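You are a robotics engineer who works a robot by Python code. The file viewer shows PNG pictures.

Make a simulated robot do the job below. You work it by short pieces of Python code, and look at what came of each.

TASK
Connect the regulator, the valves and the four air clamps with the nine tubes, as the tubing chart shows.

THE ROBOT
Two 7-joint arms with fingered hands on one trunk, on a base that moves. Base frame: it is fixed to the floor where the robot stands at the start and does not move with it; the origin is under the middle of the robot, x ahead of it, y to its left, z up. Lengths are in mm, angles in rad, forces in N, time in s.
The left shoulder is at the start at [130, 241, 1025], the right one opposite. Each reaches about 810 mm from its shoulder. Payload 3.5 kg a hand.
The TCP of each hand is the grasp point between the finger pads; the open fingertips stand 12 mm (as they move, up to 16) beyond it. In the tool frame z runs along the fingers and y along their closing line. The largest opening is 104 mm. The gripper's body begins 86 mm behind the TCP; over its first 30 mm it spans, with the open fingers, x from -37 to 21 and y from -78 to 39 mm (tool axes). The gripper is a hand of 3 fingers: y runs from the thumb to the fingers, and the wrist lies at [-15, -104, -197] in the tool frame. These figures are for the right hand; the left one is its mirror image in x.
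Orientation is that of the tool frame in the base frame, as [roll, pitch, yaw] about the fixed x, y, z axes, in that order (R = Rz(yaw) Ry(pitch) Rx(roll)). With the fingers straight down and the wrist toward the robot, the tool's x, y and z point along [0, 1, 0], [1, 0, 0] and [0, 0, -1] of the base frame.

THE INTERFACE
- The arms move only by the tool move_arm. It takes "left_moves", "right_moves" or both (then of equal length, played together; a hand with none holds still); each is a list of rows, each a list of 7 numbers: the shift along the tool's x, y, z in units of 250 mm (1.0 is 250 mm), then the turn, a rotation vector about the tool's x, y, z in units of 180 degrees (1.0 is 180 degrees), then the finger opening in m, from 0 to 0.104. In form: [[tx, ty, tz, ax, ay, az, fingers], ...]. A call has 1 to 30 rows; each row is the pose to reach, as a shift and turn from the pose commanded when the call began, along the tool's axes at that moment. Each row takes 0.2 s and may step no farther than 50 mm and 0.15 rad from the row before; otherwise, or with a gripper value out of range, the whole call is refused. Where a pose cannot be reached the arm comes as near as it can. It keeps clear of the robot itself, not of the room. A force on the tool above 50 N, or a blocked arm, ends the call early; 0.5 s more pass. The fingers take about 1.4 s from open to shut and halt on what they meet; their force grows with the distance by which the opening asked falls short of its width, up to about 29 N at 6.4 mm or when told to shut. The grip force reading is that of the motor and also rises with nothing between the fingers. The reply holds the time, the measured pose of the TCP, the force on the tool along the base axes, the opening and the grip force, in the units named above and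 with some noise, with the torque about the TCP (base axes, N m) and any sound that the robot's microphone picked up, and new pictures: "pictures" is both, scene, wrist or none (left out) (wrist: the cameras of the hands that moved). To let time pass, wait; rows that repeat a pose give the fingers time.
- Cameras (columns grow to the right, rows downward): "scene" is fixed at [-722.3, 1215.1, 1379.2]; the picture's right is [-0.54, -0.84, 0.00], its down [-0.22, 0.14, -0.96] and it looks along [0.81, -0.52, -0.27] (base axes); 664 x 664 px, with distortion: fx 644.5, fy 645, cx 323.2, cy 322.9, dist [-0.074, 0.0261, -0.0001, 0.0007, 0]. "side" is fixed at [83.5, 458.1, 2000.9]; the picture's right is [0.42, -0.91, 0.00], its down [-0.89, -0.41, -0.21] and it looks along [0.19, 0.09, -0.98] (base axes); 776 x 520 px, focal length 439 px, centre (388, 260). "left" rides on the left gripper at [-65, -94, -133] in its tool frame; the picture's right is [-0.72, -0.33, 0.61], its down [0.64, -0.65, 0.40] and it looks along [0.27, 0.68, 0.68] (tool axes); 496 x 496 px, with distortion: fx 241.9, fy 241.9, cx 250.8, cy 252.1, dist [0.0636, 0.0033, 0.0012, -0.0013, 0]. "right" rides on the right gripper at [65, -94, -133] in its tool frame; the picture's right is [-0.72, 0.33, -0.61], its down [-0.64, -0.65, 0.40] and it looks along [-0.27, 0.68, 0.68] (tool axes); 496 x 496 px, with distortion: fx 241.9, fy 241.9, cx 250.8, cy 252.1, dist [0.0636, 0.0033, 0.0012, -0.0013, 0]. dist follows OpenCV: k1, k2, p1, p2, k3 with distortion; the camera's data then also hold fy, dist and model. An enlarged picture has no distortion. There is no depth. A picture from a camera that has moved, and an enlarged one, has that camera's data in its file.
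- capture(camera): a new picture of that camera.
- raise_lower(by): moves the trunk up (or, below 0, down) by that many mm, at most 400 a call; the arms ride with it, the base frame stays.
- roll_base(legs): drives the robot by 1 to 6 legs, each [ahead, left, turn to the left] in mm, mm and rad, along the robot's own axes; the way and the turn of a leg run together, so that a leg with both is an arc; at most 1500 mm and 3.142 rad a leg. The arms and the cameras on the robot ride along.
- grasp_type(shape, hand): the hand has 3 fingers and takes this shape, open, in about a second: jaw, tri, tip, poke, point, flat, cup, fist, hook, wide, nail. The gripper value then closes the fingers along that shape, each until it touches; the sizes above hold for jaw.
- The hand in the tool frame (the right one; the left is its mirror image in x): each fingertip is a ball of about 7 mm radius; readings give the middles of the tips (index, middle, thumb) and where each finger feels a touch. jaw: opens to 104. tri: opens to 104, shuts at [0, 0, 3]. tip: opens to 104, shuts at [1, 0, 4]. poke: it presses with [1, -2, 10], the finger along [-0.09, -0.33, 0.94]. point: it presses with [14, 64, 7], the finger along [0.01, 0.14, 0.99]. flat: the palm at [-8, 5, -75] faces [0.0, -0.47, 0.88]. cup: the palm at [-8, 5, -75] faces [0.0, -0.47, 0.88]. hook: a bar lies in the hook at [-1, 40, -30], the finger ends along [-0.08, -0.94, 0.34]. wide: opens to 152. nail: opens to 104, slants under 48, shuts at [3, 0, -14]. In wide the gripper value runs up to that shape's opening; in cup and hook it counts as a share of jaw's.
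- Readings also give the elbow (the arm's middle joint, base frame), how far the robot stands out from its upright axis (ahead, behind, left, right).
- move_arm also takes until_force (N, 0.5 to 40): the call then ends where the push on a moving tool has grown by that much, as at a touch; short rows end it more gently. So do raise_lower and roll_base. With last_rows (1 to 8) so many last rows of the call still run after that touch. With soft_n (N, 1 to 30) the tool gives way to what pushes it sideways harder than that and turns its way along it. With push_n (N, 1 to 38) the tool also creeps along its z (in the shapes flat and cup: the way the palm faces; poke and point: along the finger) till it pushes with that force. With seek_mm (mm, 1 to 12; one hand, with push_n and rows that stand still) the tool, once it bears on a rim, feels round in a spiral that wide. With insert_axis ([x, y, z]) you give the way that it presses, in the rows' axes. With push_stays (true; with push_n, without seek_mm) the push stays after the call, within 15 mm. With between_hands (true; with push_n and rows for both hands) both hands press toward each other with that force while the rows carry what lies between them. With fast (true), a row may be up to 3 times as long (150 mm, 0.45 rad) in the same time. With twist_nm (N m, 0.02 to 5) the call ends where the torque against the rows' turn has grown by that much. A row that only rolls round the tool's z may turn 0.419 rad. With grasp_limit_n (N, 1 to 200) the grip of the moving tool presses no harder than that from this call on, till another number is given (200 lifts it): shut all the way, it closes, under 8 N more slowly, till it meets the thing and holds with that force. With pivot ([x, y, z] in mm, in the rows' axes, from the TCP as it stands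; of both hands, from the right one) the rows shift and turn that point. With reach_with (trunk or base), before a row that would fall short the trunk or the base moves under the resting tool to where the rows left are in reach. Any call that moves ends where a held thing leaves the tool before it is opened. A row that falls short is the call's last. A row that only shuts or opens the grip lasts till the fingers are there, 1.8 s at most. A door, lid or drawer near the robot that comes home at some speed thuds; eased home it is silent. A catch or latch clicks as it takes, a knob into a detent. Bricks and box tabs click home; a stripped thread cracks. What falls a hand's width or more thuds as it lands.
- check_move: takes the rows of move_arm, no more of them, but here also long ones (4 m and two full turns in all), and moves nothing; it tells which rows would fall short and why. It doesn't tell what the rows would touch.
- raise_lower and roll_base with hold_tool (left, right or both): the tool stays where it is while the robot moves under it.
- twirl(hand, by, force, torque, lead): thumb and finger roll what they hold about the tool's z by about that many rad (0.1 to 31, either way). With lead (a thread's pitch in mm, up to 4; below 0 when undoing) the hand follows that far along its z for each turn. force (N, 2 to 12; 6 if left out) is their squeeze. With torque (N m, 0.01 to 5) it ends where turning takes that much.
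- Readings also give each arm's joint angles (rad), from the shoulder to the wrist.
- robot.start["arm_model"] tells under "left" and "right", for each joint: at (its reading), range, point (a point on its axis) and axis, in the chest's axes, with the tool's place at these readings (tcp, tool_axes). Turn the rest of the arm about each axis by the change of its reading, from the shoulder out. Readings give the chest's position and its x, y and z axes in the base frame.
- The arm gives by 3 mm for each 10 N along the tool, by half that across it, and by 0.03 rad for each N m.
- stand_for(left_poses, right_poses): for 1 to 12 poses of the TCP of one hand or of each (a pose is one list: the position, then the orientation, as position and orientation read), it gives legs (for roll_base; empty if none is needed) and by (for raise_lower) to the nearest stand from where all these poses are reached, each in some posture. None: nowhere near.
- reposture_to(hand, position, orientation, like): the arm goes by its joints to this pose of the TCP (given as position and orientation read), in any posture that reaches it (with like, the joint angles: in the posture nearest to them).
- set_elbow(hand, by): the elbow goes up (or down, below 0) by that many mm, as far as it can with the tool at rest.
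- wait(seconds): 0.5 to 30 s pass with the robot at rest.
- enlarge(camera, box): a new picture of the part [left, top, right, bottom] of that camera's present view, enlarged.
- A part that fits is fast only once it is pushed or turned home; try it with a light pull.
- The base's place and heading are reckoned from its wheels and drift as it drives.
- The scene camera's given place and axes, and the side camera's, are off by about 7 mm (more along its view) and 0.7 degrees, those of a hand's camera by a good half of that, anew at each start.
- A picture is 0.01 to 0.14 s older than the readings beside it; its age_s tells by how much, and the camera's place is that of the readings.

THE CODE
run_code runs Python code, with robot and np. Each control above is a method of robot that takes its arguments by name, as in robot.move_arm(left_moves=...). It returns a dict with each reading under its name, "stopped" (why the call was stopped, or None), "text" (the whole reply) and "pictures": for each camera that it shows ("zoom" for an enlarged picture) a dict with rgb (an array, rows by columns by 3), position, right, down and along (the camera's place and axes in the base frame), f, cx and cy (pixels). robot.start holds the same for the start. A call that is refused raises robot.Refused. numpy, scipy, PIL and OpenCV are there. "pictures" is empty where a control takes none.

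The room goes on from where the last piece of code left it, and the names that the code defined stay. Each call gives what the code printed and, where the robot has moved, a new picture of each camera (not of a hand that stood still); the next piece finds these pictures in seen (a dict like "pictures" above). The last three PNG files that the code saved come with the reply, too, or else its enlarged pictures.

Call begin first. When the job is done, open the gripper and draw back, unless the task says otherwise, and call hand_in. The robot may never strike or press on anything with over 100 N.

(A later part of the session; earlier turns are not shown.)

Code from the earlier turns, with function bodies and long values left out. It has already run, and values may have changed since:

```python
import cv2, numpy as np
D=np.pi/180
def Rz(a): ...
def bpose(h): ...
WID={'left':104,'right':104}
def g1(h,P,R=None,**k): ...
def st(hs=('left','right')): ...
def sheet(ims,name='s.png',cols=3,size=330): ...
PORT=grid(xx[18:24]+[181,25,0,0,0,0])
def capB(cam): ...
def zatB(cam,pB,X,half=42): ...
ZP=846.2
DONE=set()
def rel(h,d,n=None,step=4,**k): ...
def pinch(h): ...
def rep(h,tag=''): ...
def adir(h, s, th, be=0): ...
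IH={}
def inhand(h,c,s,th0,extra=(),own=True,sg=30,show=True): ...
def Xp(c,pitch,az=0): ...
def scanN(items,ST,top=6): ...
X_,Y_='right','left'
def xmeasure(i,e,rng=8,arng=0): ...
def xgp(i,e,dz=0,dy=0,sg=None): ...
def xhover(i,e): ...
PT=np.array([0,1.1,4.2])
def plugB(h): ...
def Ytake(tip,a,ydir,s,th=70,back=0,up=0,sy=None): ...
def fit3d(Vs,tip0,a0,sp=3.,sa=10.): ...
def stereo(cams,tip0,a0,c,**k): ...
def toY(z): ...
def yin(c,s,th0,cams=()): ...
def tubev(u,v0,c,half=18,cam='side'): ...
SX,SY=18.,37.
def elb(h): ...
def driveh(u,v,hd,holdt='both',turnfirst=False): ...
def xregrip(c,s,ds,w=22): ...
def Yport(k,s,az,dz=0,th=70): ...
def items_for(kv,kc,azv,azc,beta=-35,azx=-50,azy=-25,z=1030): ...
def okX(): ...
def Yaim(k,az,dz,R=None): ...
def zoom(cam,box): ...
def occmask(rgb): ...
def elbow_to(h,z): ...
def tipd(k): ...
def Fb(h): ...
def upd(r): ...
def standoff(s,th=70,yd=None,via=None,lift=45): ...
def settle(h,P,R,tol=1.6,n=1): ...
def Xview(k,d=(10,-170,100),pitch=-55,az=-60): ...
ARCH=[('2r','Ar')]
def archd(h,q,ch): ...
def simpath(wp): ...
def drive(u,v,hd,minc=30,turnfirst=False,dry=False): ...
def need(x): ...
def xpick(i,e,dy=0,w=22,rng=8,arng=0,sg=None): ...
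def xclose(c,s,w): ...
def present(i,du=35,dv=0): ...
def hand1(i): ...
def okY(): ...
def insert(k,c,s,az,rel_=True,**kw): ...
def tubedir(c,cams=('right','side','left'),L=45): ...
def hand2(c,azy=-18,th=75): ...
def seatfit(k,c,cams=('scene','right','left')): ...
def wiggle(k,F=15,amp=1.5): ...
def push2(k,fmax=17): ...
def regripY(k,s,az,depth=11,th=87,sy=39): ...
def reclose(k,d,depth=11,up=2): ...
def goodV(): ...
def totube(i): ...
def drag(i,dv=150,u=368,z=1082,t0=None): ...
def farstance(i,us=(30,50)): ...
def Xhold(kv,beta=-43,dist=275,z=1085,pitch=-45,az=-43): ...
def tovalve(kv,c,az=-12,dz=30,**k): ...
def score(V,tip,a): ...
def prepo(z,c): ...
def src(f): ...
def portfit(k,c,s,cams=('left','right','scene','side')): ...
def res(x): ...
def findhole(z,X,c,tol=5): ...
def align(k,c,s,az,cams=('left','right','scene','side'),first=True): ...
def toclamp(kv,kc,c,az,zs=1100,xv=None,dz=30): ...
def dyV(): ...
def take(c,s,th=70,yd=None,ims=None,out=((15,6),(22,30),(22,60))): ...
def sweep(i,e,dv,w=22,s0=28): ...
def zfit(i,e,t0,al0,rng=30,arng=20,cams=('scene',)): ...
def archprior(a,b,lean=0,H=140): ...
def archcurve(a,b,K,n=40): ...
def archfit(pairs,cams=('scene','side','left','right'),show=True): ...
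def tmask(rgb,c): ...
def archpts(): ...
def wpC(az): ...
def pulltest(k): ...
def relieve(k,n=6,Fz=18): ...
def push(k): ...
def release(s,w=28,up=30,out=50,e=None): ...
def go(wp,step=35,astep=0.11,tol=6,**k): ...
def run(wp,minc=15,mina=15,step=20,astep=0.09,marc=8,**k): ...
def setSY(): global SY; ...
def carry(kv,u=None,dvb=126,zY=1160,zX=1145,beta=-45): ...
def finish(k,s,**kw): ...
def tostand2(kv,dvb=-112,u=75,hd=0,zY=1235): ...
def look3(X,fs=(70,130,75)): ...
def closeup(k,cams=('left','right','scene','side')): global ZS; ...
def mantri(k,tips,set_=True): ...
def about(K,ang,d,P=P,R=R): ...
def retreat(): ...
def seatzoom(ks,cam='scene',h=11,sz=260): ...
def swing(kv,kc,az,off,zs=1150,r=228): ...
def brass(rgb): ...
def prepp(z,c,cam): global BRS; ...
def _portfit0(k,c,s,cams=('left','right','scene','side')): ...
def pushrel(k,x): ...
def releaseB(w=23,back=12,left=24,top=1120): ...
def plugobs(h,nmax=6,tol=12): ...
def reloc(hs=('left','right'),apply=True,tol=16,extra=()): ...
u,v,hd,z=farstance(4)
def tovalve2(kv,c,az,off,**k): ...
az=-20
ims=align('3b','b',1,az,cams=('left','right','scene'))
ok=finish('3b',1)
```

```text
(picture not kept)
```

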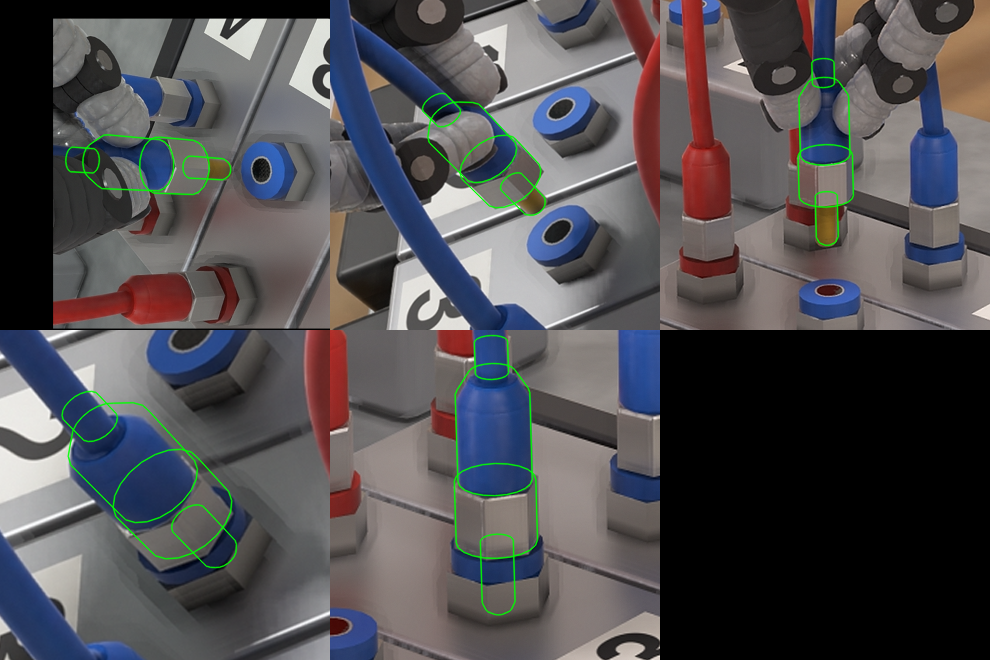

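```python
tostand2('3b',dvb=-125,u=58,hd=-4); d=tubedir('b'); ims=inhand(X_,'b',-1,0,sg=SX); st()
SY=38.
ok,im=hand2('b',azy=-20,th=83); ims+=im; print(ok,dyV())
def yinR(c):
    P,R=bpose(Y_); z=zatB('right',capB('right'),P+R@(PT+15*adir(Y_,-1,85)),56); return inhand(Y_,c,-1,85,extra=[prepo(toY(z),c)],own=False,sg=38)
if ok: ims+=yinR('b')
sheet(ims)
```

```text
sim l m0.27 c150 ch48 e0 arch 163/67; arms 226
base [ 59.5 475.8  -3.6] None
reloc {'left': ['Db', '4b', 'Br', 'Cb', 'Cr', 'Dr'], 'right': ['Db', '2b', 'Ab', 'Cb', '4r', '4b', '3r', '3b', '2r']} [-0.3 -2.9 -0.9] yaw mrad -6.5 res [0.5 1.4 0.3 0.4 0.3 0.7 0.6 0.2 0.5 0.7 0.7 0.6 0.6 0.3 0.5]
 tube leaves az 138 el 18 (score 2.2 of 3); kink 25 toward az 134
 inhand right s 18.5 out 3.3 y 0.4 th -3.1 be 2.8 score [467]
left [ 481.2  613.9 1237.9] F [-0.2, -0.2, -0.2] w 31.1 g 0.0 q [ 2.02  0.93 -1.36  1.81  2.24 -1.39 -0.83] m0.62 c333
right [ 577.   432.5 1104.8] F [0.7, 0.9, 0.3] w 6.9 g 29.2 q [ 1.46  0.41 -1.19  1.15  2.09 -1.2  -0.02] m0.78 c159
  sim l m0.67 c271 ch156 e0 arch 185/126; arms 92
 stereo shift [-0.5 -0.6  1.7] turn 2.0 a [ 0.59 -0.44 -0.67] score [458, 213]
 approach None [-1.4  2.2 -0.8] None
shut t 1548.9 pinch [ 570.3  435.7 1128.4] F [0.8, -1.0, -0.8] w 6.2 g 11.6 [-9.6, 7.2, 3.8] [9.1, 9.4, 4.6] [0.6, -10.0, 2.7] T [[-5.2, 4.7, 3.4], [5.0, 7.1, 6.8], [-0.1, -5.0, 1.1]]
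off t 1552.2 pinch [ 570.   435.9 1128.5] F [0.3, -0.3, -0.3] w 5.0 g 14.2 [-9.6, 7.2, 3.8] [8.8, 9.7, 4.2] [-1.2, -9.6, 2.4] T [[-6.0, 5.5, 3.0], [4.4, 7.1, 6.3], [0.0, -5.6, 2.5]]
  sim r m0.64 c151 ch123 e0 arch 296/133; arms 81
True 2.499999999999999
 inhand left s 38.3 out -0.3 y -0.2 th 85.4 be -4.4 score [208]
at 1553 s; pictures: scene, right, left, side, blank.png, s.png
```

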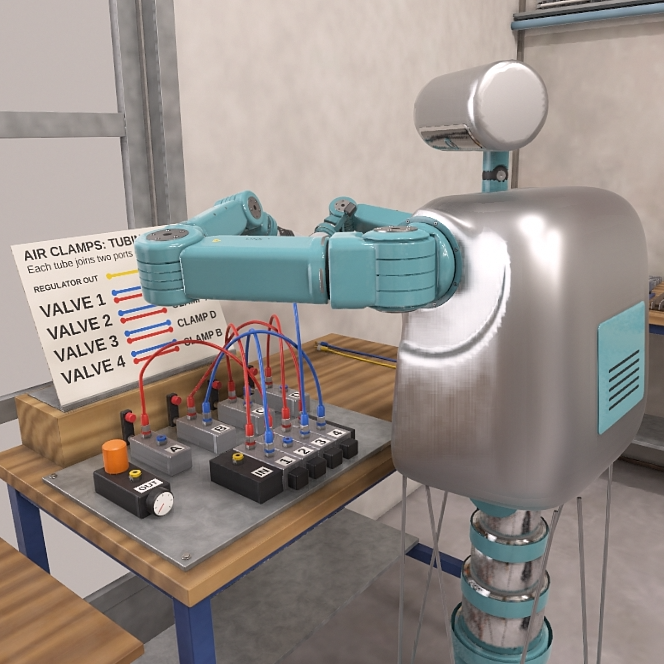

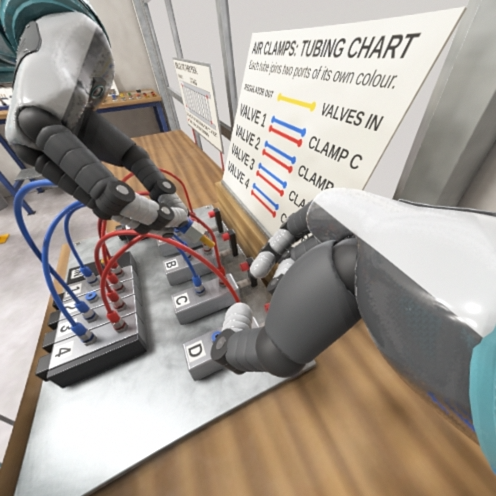

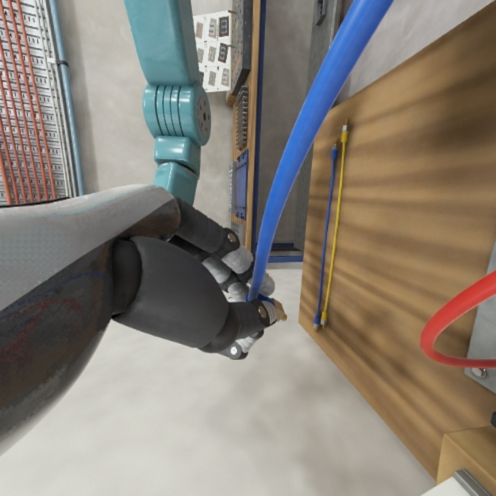

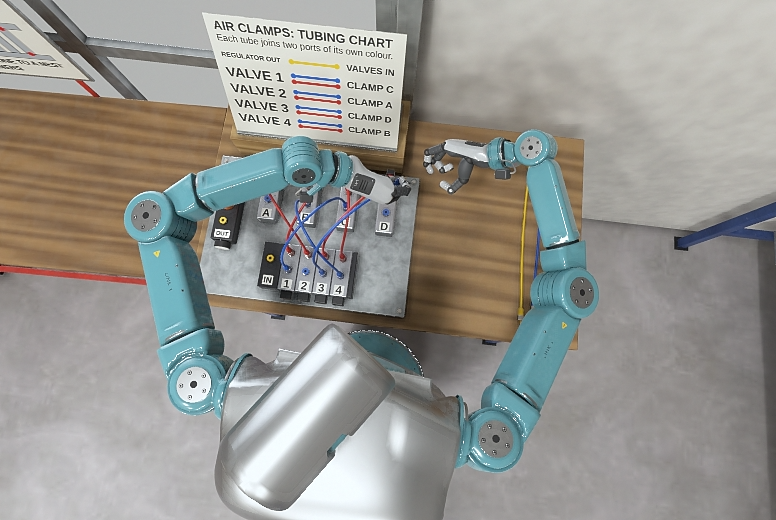

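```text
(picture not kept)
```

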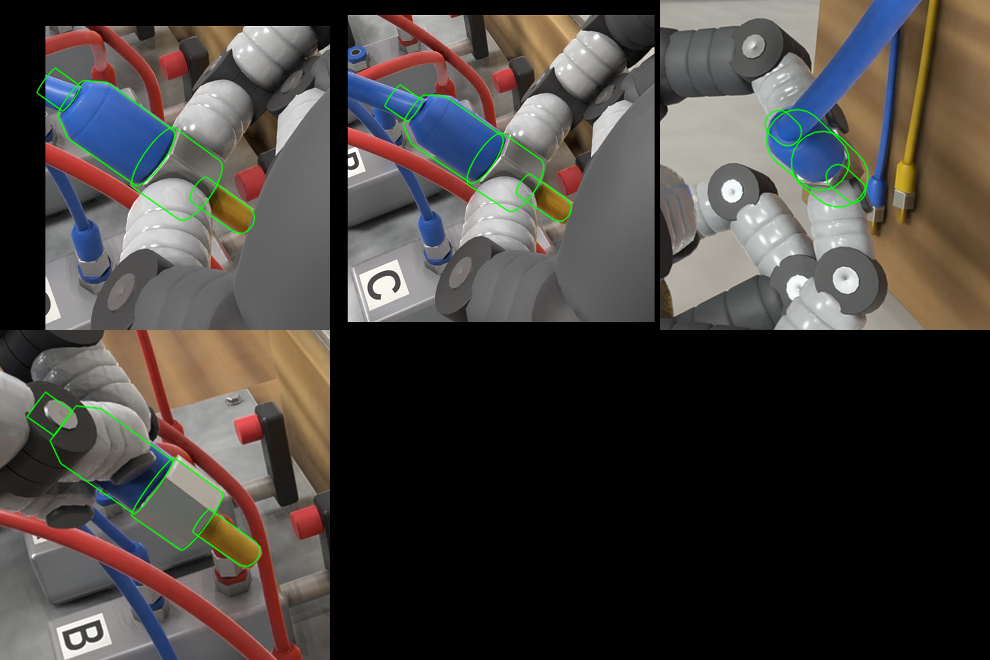

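```python
az=8; P,R=Yaim('Db',az,30)
W=[(P+[-10,-28,160],R),(P+[-10,-28,70],R),(P+[-5,-16,22],R),(P,R)]
need(run({Y_:[W[0]],X_:[Xp([600,270,1075],-50,-55)]},mina=0,step=15)); elbow_to(Y_,1240); need(okY())
ok=run({Y_:[W[1]]},step=8,minc=5,marc=-99,until_force=4); elbow_to(Y_,1220); rep(Y_)
if ok and okY(): ok=run({Y_:W[2:]},step=6,minc=5,marc=-99,until_force=4); elbow_to(Y_,1210); rep(Y_)
run({X_:[Xview('Db',(25,-175,100))]},step=15)
ims=portfit('Db','b',-1); sheet(ims); look3(PORT['Db']+[-20,20,100])
```

```text
sim l m0.78 c219 ch118 e0 arch 146/81; r m0.65 c171 ch133 e0 arch 321/155; arms 96
 elbow left [ 421.  788. 1290.]
  sim l m0.82 c161 ch120 e0 arch 105/28; arms 119
 elbow left [ 425.  791. 1244.]
 t 1560.1 pinch [ 563.9  434.2 1037.8] F [0.6, 0.7, 0.6] w 3.8 g 14.6 [-7.9, 7.1, 3.6] [10.0, 9.6, 4.1] [-1.2, -9.6, 2.4] T [[-4.9, 5.0, 4.0], [7.1, 6.0, 4.9], [-0.2, -4.7, 3.4]]
  sim l m0.84 c91 ch125 e0 arch 43/-12; arms 127
 elbow left [ 418.  802. 1207.]
 t 1563.6 pinch [573.2 461.2 971.5] F [-0.3, 0.1, 0.4] w 3.8 g 13.9 [-7.9, 7.1, 3.6] [10.0, 9.6, 4.1] [-1.2, -9.6, 2.4] T [[-5.0, 5.3, 4.3], [7.2, 6.3, 5.0], [0.2, -4.4, 3.0]]
  sim r m0.68 c152 ch146 e0 arch 337/175; arms 132
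 portfit Db tip-port [-0.2 -1.1 30.6] tilt [ 1.1 -0.8] s 38.8 [ 0.6 -0.3] left[-0.3 -1.5] right[ 1.3 -0.8] scene- side[0. 0.] [75, 167, 246, 107]
at 1566 s; pictures: scene, right, left, side, s.png, blank.png, a.png
```

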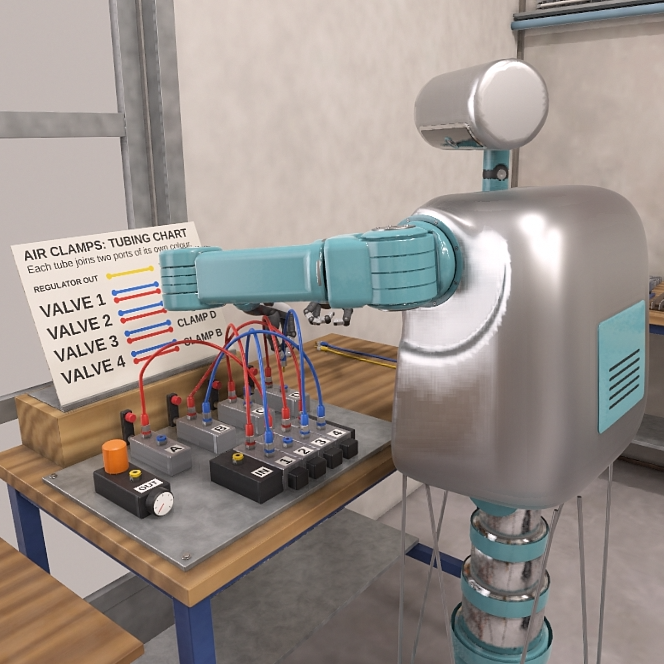

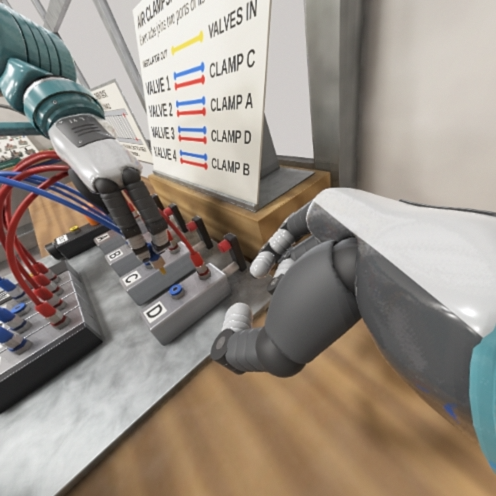

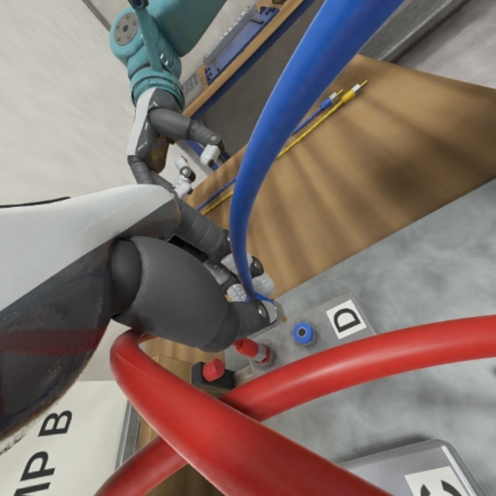

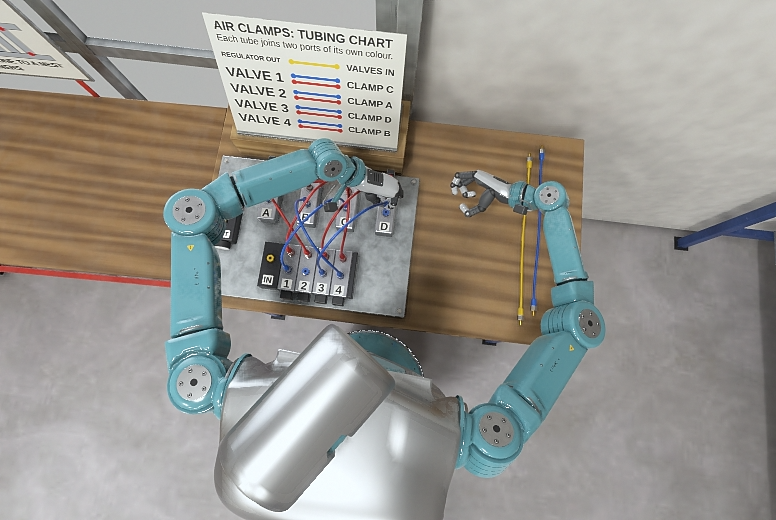

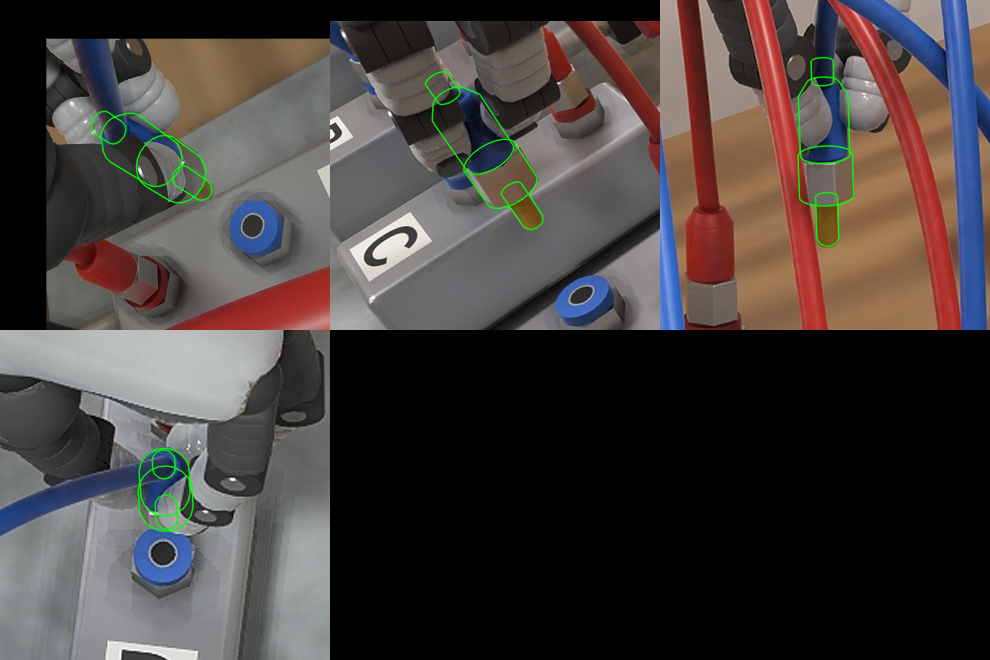

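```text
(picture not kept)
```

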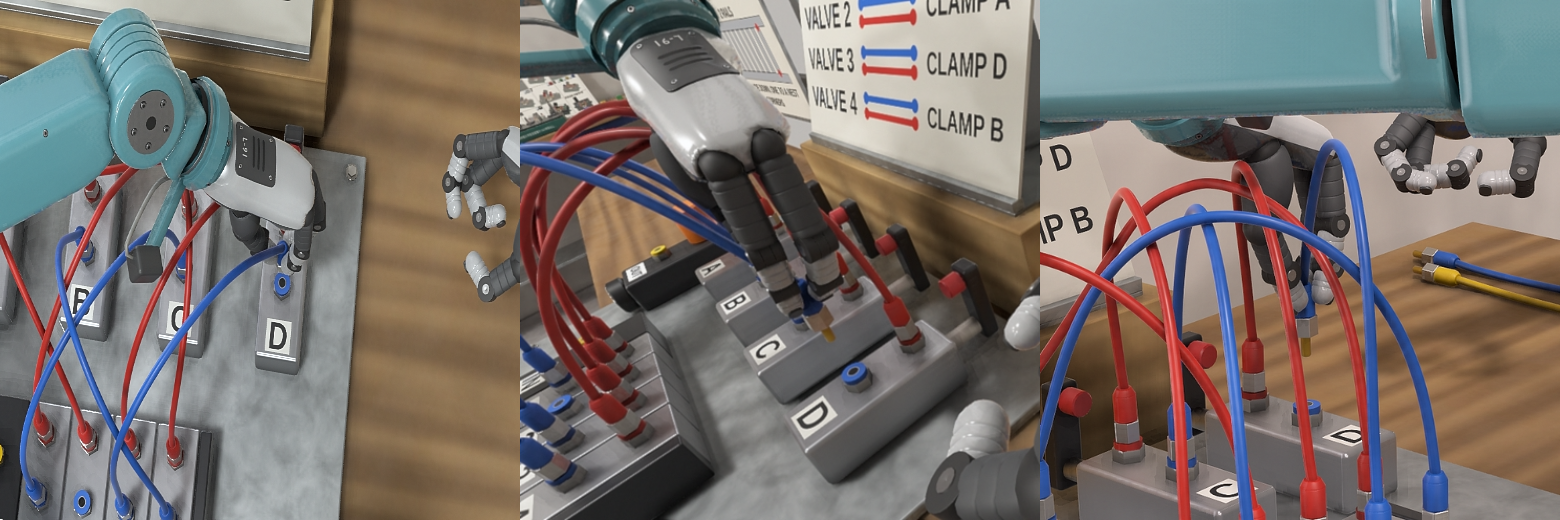

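```python
ims=align('Db','b',-1,az,cams=('left','right','scene')); x=tipd('Db')
ok=np.hypot(*x[:2])<1.6 and pushrel('Db',x); print(ok)
if ok: print(pulltest('Db')); DONE.add('Db')
rep(Y_); sheet(ims+seatfit('Db','b',('right',))); look3(PORT['Db']+[-20,20,100])
```

```text
portfit Db tip-port [-0.1 -1.5 13.8] tilt [ 1.1 -0.1] s 39.0 [0.9 1.2] left[-1.3 -0.1] right[ 1.4 -0.9] scene- [53, 158, 159]
 portfit Db tip-port [ 0.2  0.3 14.1] tilt [-0.6  0.3] s 38.7 [ 1.3 -0. ] left- right[ 1.4 -0.9] [63, 158]
 entry None [-0.8 -1.3 -5.1] [-0.1  0.3  2.9]
  HEARD snap
 push depth/N -6/5 -8/3 -9/6 -10/8 -10/11 -13/12 -16/11 -17/14 [-0.3  1.6 13.7] [0.08, -0.01, -0.03]
True
 pull -5.3 N (peak -3.3), tip depth -15.0
True
 t 1580.3 pinch [574.  460.7 927.4] F [-1.2, 1.1, -1.9] w 2.7 g 14.0 [-8.5, 7.5, 4.6] [10.7, 10.2, 5.0] [-1.4, -9.6, 3.6] T [[-5.3, 4.7, 3.5], [7.2, 6.6, 4.5], [-0.3, -4.1, 3.0]]
at 1580 s; pictures: scene, left, side, s.png, blank.png, a.png
```

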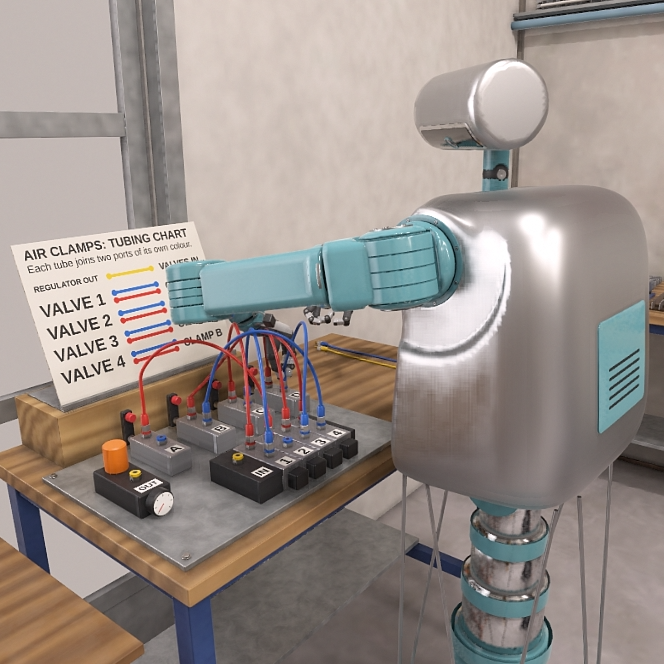

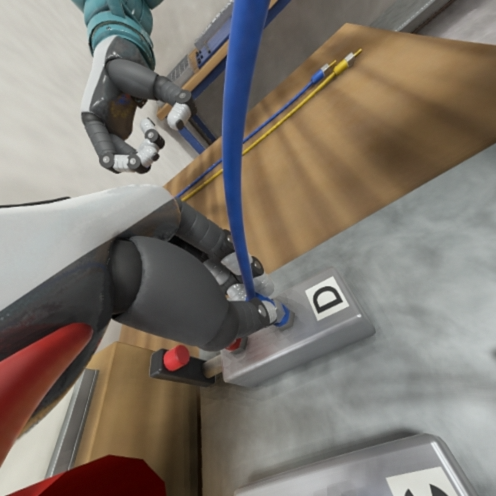

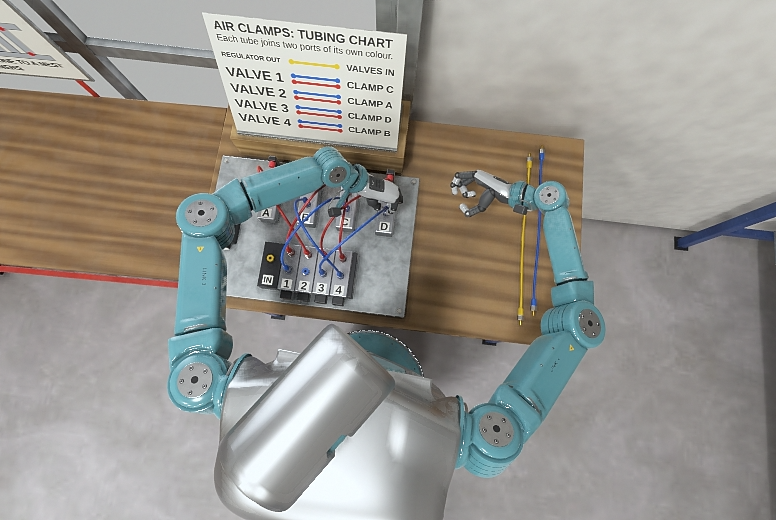

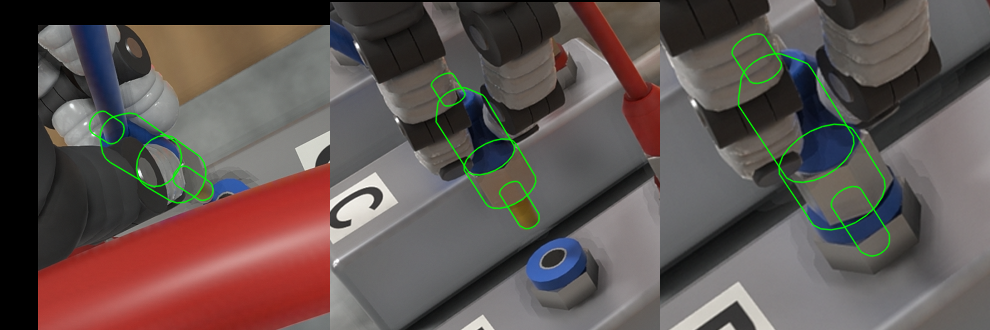

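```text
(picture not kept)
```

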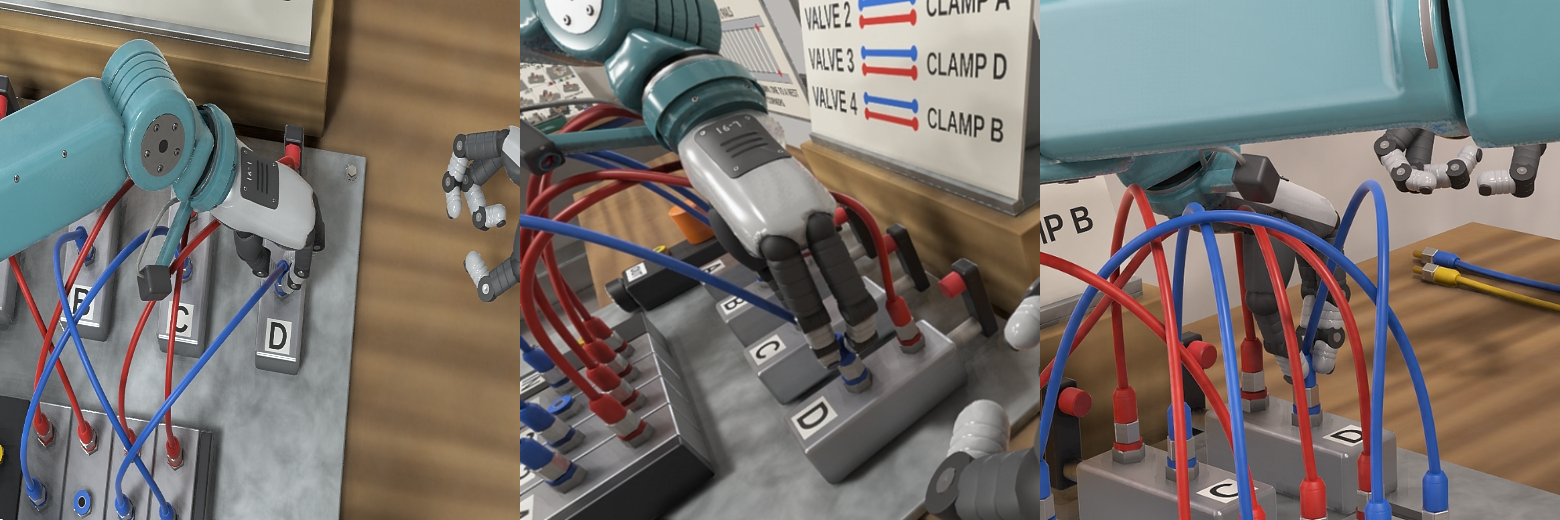

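```python
def reseat(F=8):
    for i in range(8):
        if Fb(Y_)[2]>F or not okY(): break
        rel(Y_,[0,0,-2],n=1)
    f=Fb(Y_)[2]
    for i in range(6):
        if Fb(Y_)[2]<2.5: break
        rel(Y_,[0,0,min(3,Fb(Y_)[2]/2.2)],n=1)
    print(' reseat %.0f N'%f)
reseat(); ok=releaseB(w=23,back=9,left=-16); ARCH.append(('3b','Db')); print(ok)
if ok:
    WID[Y_]=28; retreat(); upd(robot.wait(seconds=0.6)); archfit([('3b','Db'),('4b','Bb'),('1b','Cb'),('2r','Ar')]); seatzoom(['Ar','Br','Bb','Cr','Dr','Db','1r','1b','3b','4b'])
```

```text
reseat 12 N
 out [[-0.1, 0.0, -0.1], [0.4, 0.1, -0.7], [-0.0, 0.3, -0.2], [-0.4, -0.7, -0.3], [0.0, -0.3, -0.5]]
True
  sim l m0.82 c199 ch120 e0 arch 180/90; r m0.51 c177 ch150 e0 arch 348/184; arms 138
  sim l m0.39 c235 ch131 e0 arch 224/115; r m0.48 c241 ch155 e0 arch 396/233; arms 154
 elbow left [ 365.  892. 1296.]
3b Db cost 34 [[398.0, 592.0, 1003.0], [421.0, 558.0, 1061.0], [469.0, 514.0, 1069.0], [481.0, 504.0, 1064.0]]
4b Bb cost 26 [[400.0, 565.0, 1001.0], [436.0, 608.0, 1070.0], [484.0, 644.0, 1073.0], [566.0, 672.0, 956.0]]
1b Cb cost 47 [[406.0, 685.0, 1000.0], [443.0, 658.0, 1058.0], [485.0, 625.0, 1075.0], [544.0, 583.0, 1042.0]]
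2r Ar cost 36 [[452.0, 654.0, 990.0], [494.0, 688.0, 1053.0], [575.0, 752.0, 1059.0], [620.0, 777.0, 942.0]]
at 1599 s; pictures: scene, right, left, side, arch.png, blank.png, a.png
```

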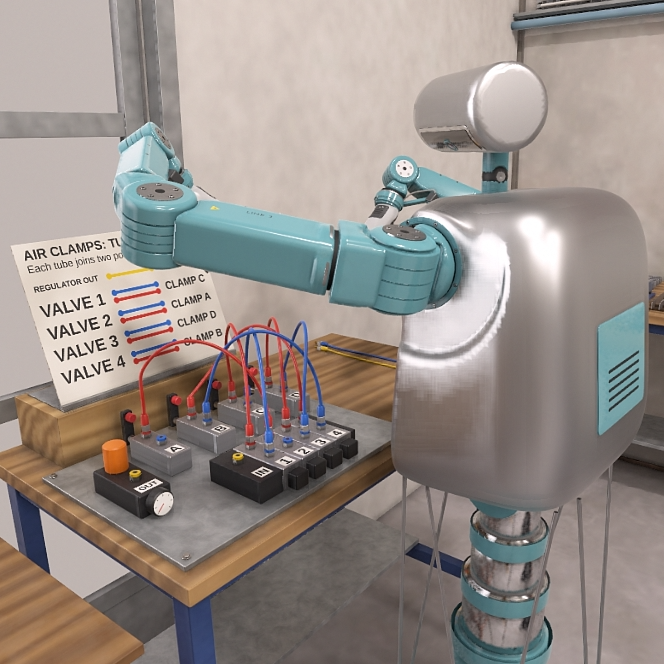

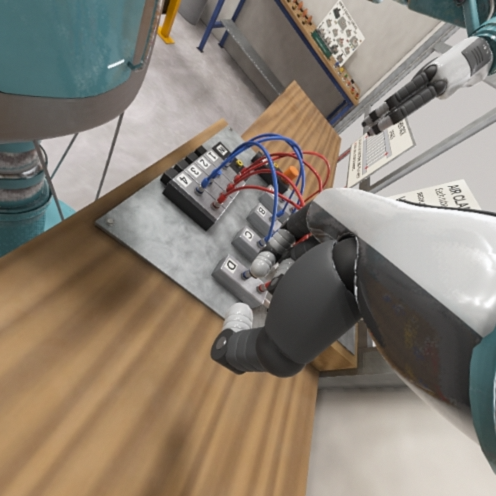

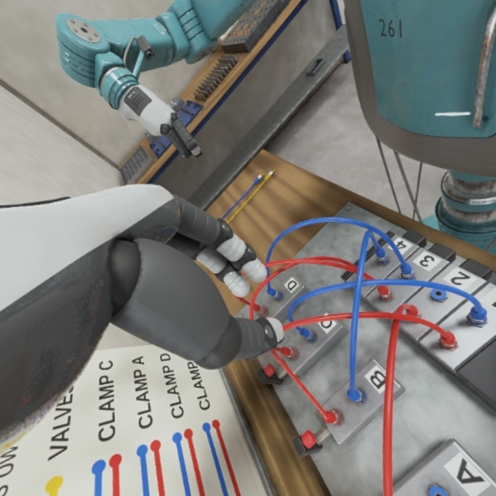

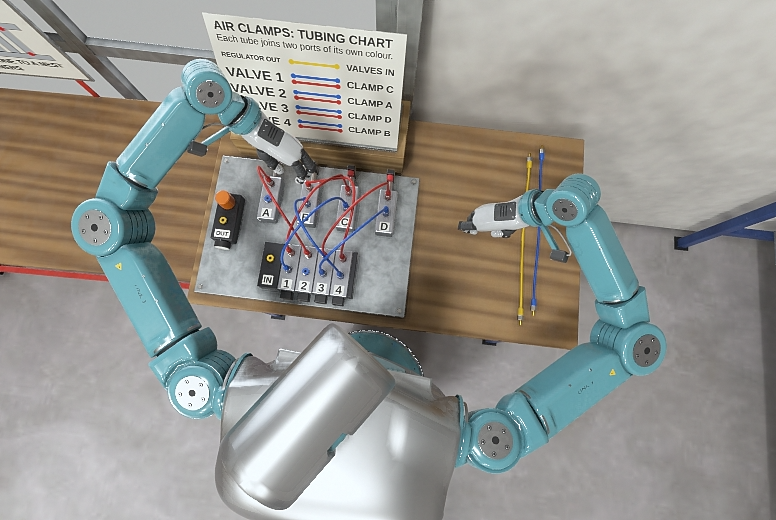

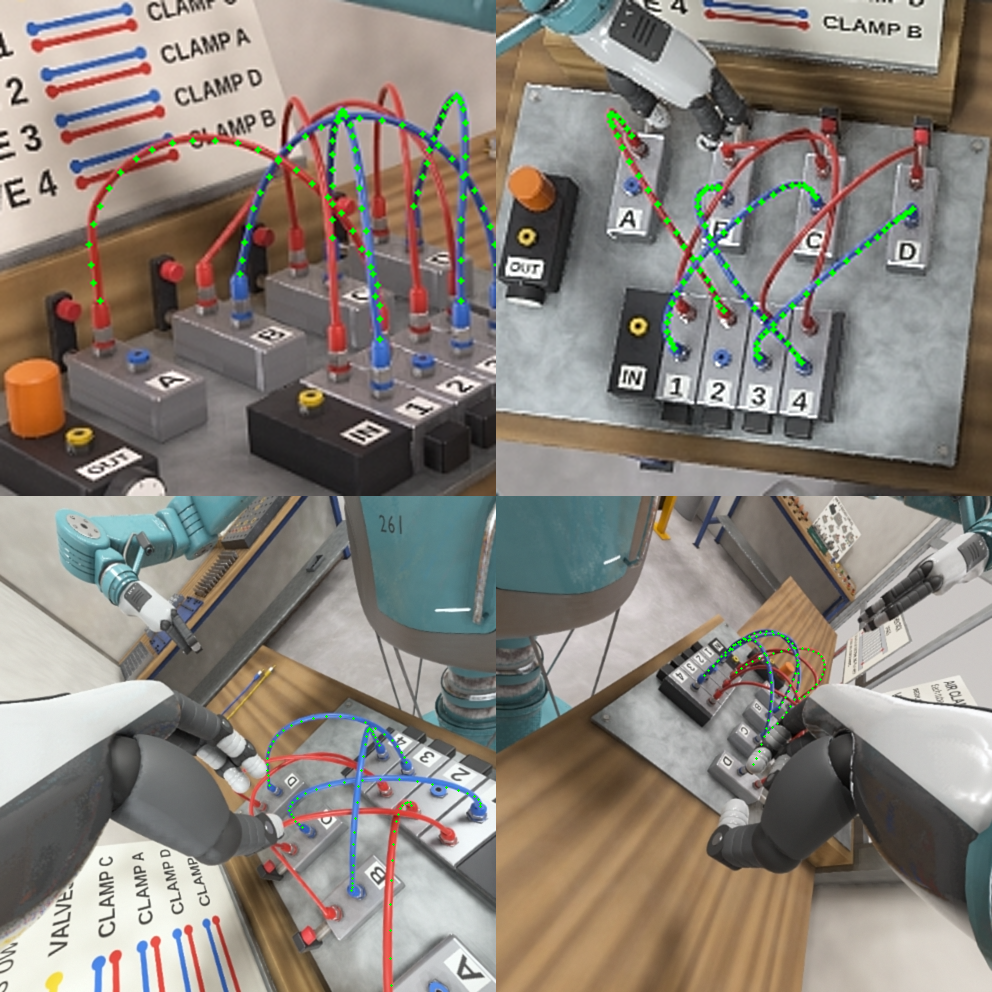

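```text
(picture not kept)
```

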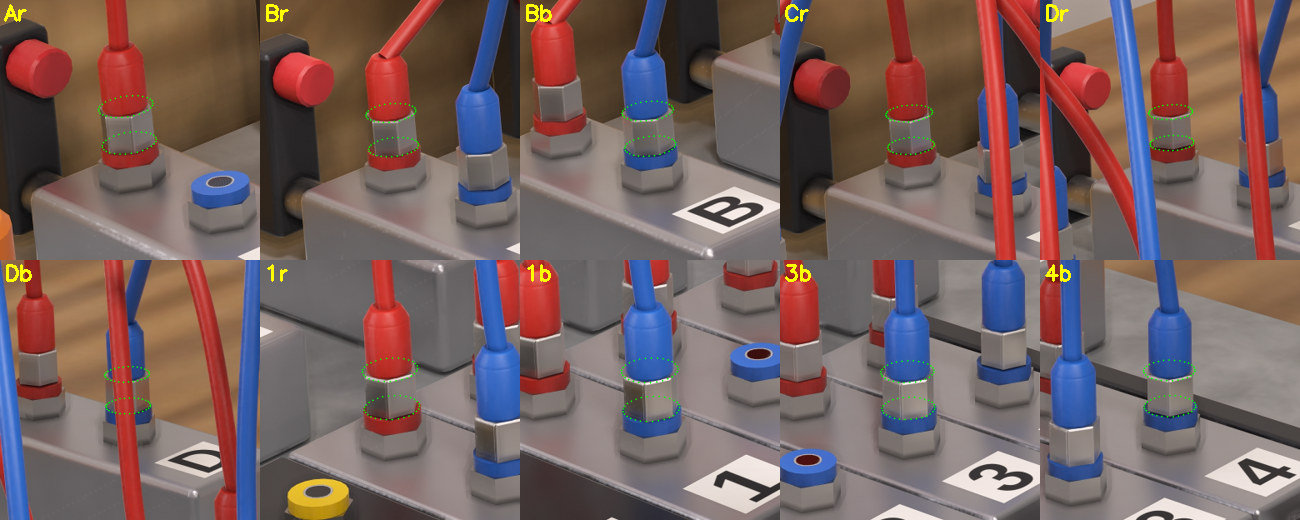

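```python
totube(6); sweep(6,'n',-22)
ok,ims=xpick(6,'n',sg=19,rng=12,arng=8); print(ok)
if ok: ims+=present(6,du=18)
sheet(ims); st()
```

```text
drive c252 a134 base [ -0.1 164.5 -19.6] None
reloc: few ports 0
  sim r m0.55 c68 ch99 e0 arch 495/395; arms 199
 plug [358.6  39.2 846.2] 180.5 score 569 moved [ 3.5 -5.2]
 down [387.5  39.4 849.9]
  sim r m0.73 c53 ch102 e0 arch 519/421; arms 232
 plug [360.8  12.3 846.2] 190.2 score 568 moved [ 2.2 -4.9]
 touch [379.3  16.3 849.4] [[5.8, 13.8, -7.3], None, None]
 shut at z 849.0 gap 23.9 [[1.8, 3.9, -12.1], None, [2.1, -8.3, -13.8]]
 inhand right s 19.1 out 3.7 y -0.7 th 2.5 be 0.4 score [342]
True
 inhand right s 18.7 out 4.7 y 0.1 th -4.1 be -1.5 score [357]
left [ 512.4  196.7 1191. ] F [-0.1, 0.0, -0.2] w 26.6 g 0.0 q [ 1.94  0.79 -1.46  1.39  2.29 -1.6  -0.91] m0.41 c255
right [409.2  18.8 952.4] F [0.3, 0.7, -0.4] w 6.1 g 29.5 q [ 1.05  0.67 -1.26  2.03  1.22 -0.76 -1.14] m0.49 c126
at 1632 s; pictures: scene, right, left, side, blank.png, s.png
```

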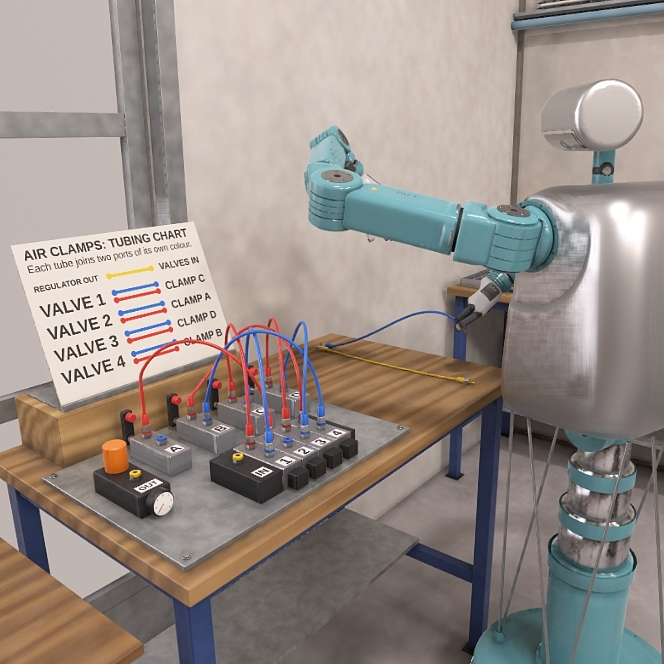

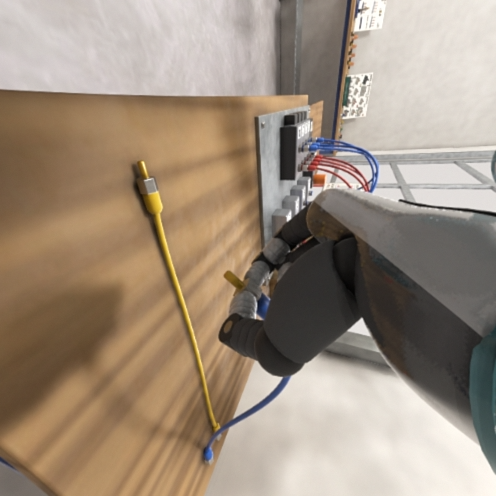

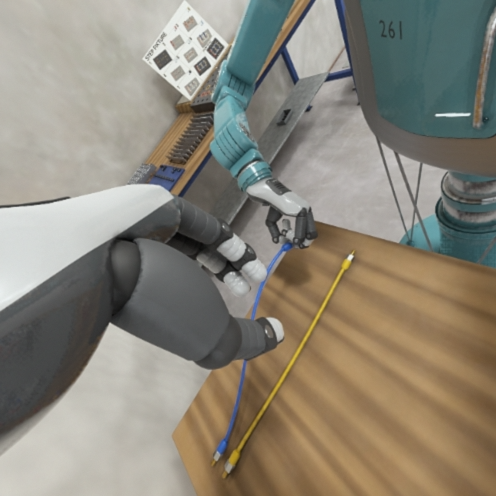

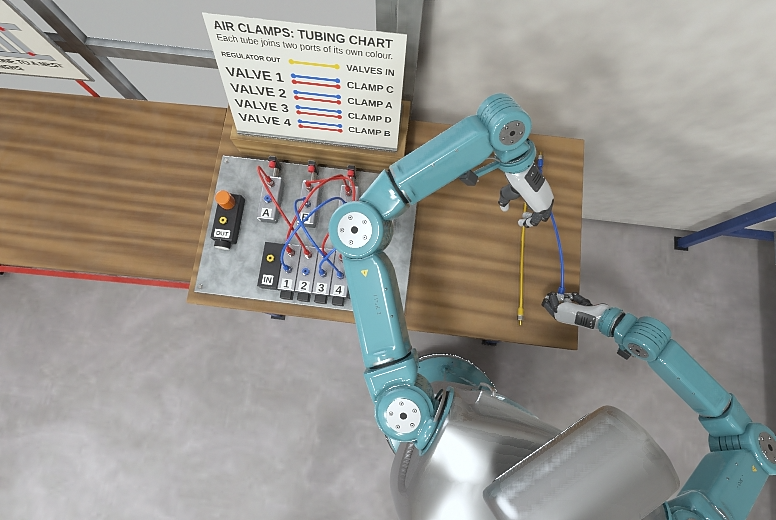

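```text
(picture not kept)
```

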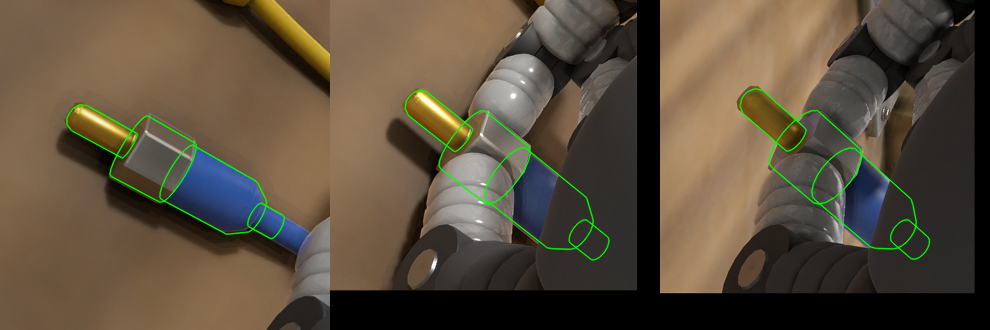

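```python
c=pinch(X_); g1(X_,*Xp(c+[4,0,3],42,4),step=8); need(okX())
setSY(); ok,ims=hand1(6); print(ok,SY,dyV())
if ok and goodV():
    ims.append(drag(6,dv=-45,u=350,z=1098))
sheet(ims); st(); rep(Y_)
```

```text
sim l m0.48 c212 ch133 e0 arch 117/310; arms 83
 stereo shift [-1.7 -2.3  1.7] turn 4.8 a [-0.74 -0.04 -0.67] score [330, 268]
 approach None [-0.2  1.  -0.9] [[-11.8, 23.2, 12.4], None, None]
shut t 1642.5 pinch [416.9  15.4 975.7] F [0.2, 0.2, -0.5] w 4.7 g 8.6 [-8.8, 7.9, 3.2] [8.9, 9.3, 4.5] [-1.1, -11.0, 2.7] T [[-6.1, 4.6, 5.1], [6.4, 6.0, 2.9], [0.0, -5.9, 2.7]]
off t 1646.5 pinch [416.8  15.3 975.7] F [0.6, 0.0, 0.5] w 4.6 g 12.1 [-8.8, 7.9, 3.2] [9.1, 8.6, 4.8] [-0.2, -11.1, 3.6] T [[-5.1, 4.6, 5.2], [5.7, 5.8, 2.4], [0.9, -6.5, 2.9]]
True 37.3 0.6999999999999993
  sim r m0.24 c155 ch134 e0 arch 622/483; arms 63
  sim l m0.75 c178 ch121 e0 arch 134/364; arms 142
side 6 f [665.25  32.89 846.2 ] 12.3 -258
left [ 352.1  -28.4 1098.5] F [-0.2, -0.5, 0.2] w 5.0 g 10.3 q [ 1.86  0.42 -1.7   1.73  2.11 -0.79  0.18] m0.75 c272
right [ 474.3 -216.8  984.7] F [0.4, 0.9, 0.3] w 27.1 g 0.0 q [ 1.39  0.56 -1.15  0.99  1.87 -1.48 -1.6 ] m0.53 c195
 t 1651.7 pinch [ 350.3  -29.6 1094.8] F [-0.2, -0.5, 0.2] w 5.0 g 10.3 [-7.9, 7.4, 4.1] [9.3, 8.7, 4.2] [-0.1, -11.5, 2.7] T [[-5.0, 5.3, 4.5], [6.0, 6.2, 2.4], [1.2, -6.6, 3.7]]
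at 1652 s; pictures: scene, right, left, side, blank.png, s.png
```

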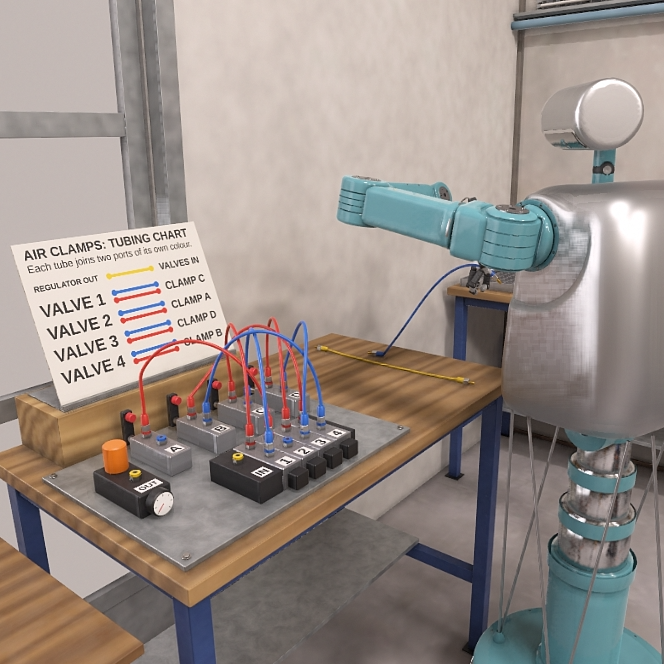

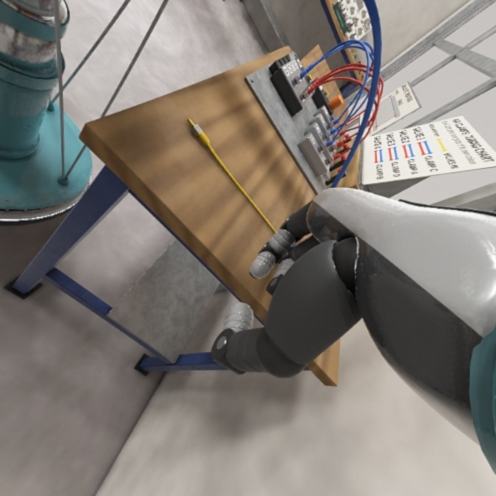

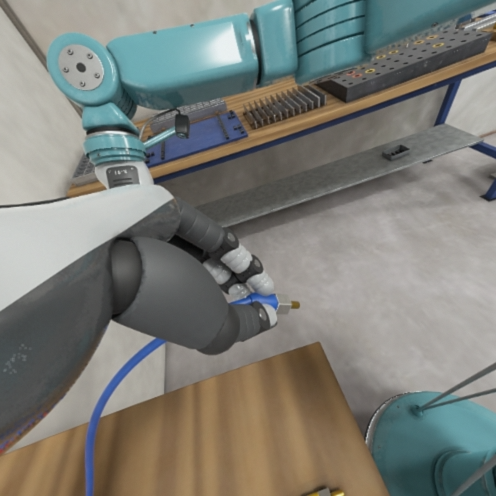

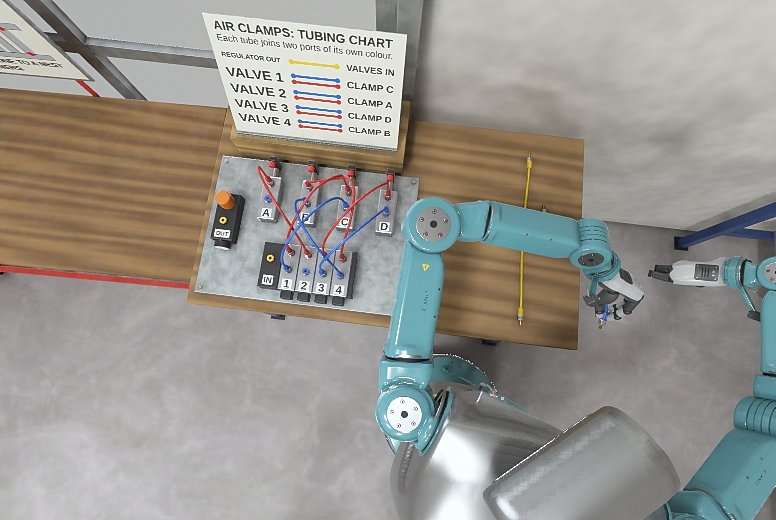

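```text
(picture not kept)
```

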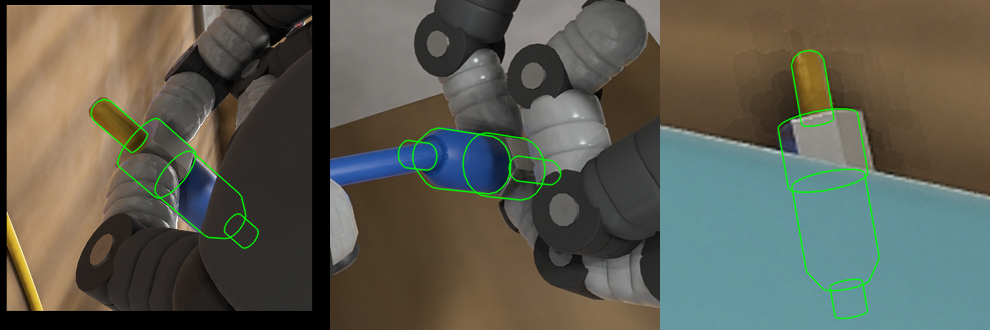

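```python
PY,RY=bpose(Y_); az=np.arctan2(RY[0,1],-RY[1,1])/D
need(run({Y_:[([352,80,1100],Rz((-8-az)*D)@RY),([352,86,1112],Rz((-8-az)*D)@RY)]},step=15)); need(okY()); upd(robot.wait(seconds=0.5))
ims=zfit(6,'f',[652,26,ZP],-5); sheet(ims); u,v,hd,z=farstance(6); print(u,v,hd)
```

```text
sim l m0.64 c274 ch130 e0 arch 135/355; arms 169
zfit [637.88  26.22 846.2 ] -18.7 159
 -1697 (50, np.float64(63.98493229736131), 12, 1236.0) [m0.14 c115 d83] [m0.14 c121 d86] [m0.41 c317 d224] [m0.61 c273 d99]
    [ 1.31  0.13 -1.24  0.18  1.97 -1.11 -1.59] [ 1.38  0.14 -1.25  0.18  1.98 -1.15 -1.55] [ 1.03  1.72 -1.17  2.1   2.09 -0.87 -1.28] [ 1.6   0.23 -1.33  1.67  2.18 -1.4  -0.3 ]
50 63.98493229736131 12
at 1655 s; pictures: scene, left, side, blank.png, s.png
```

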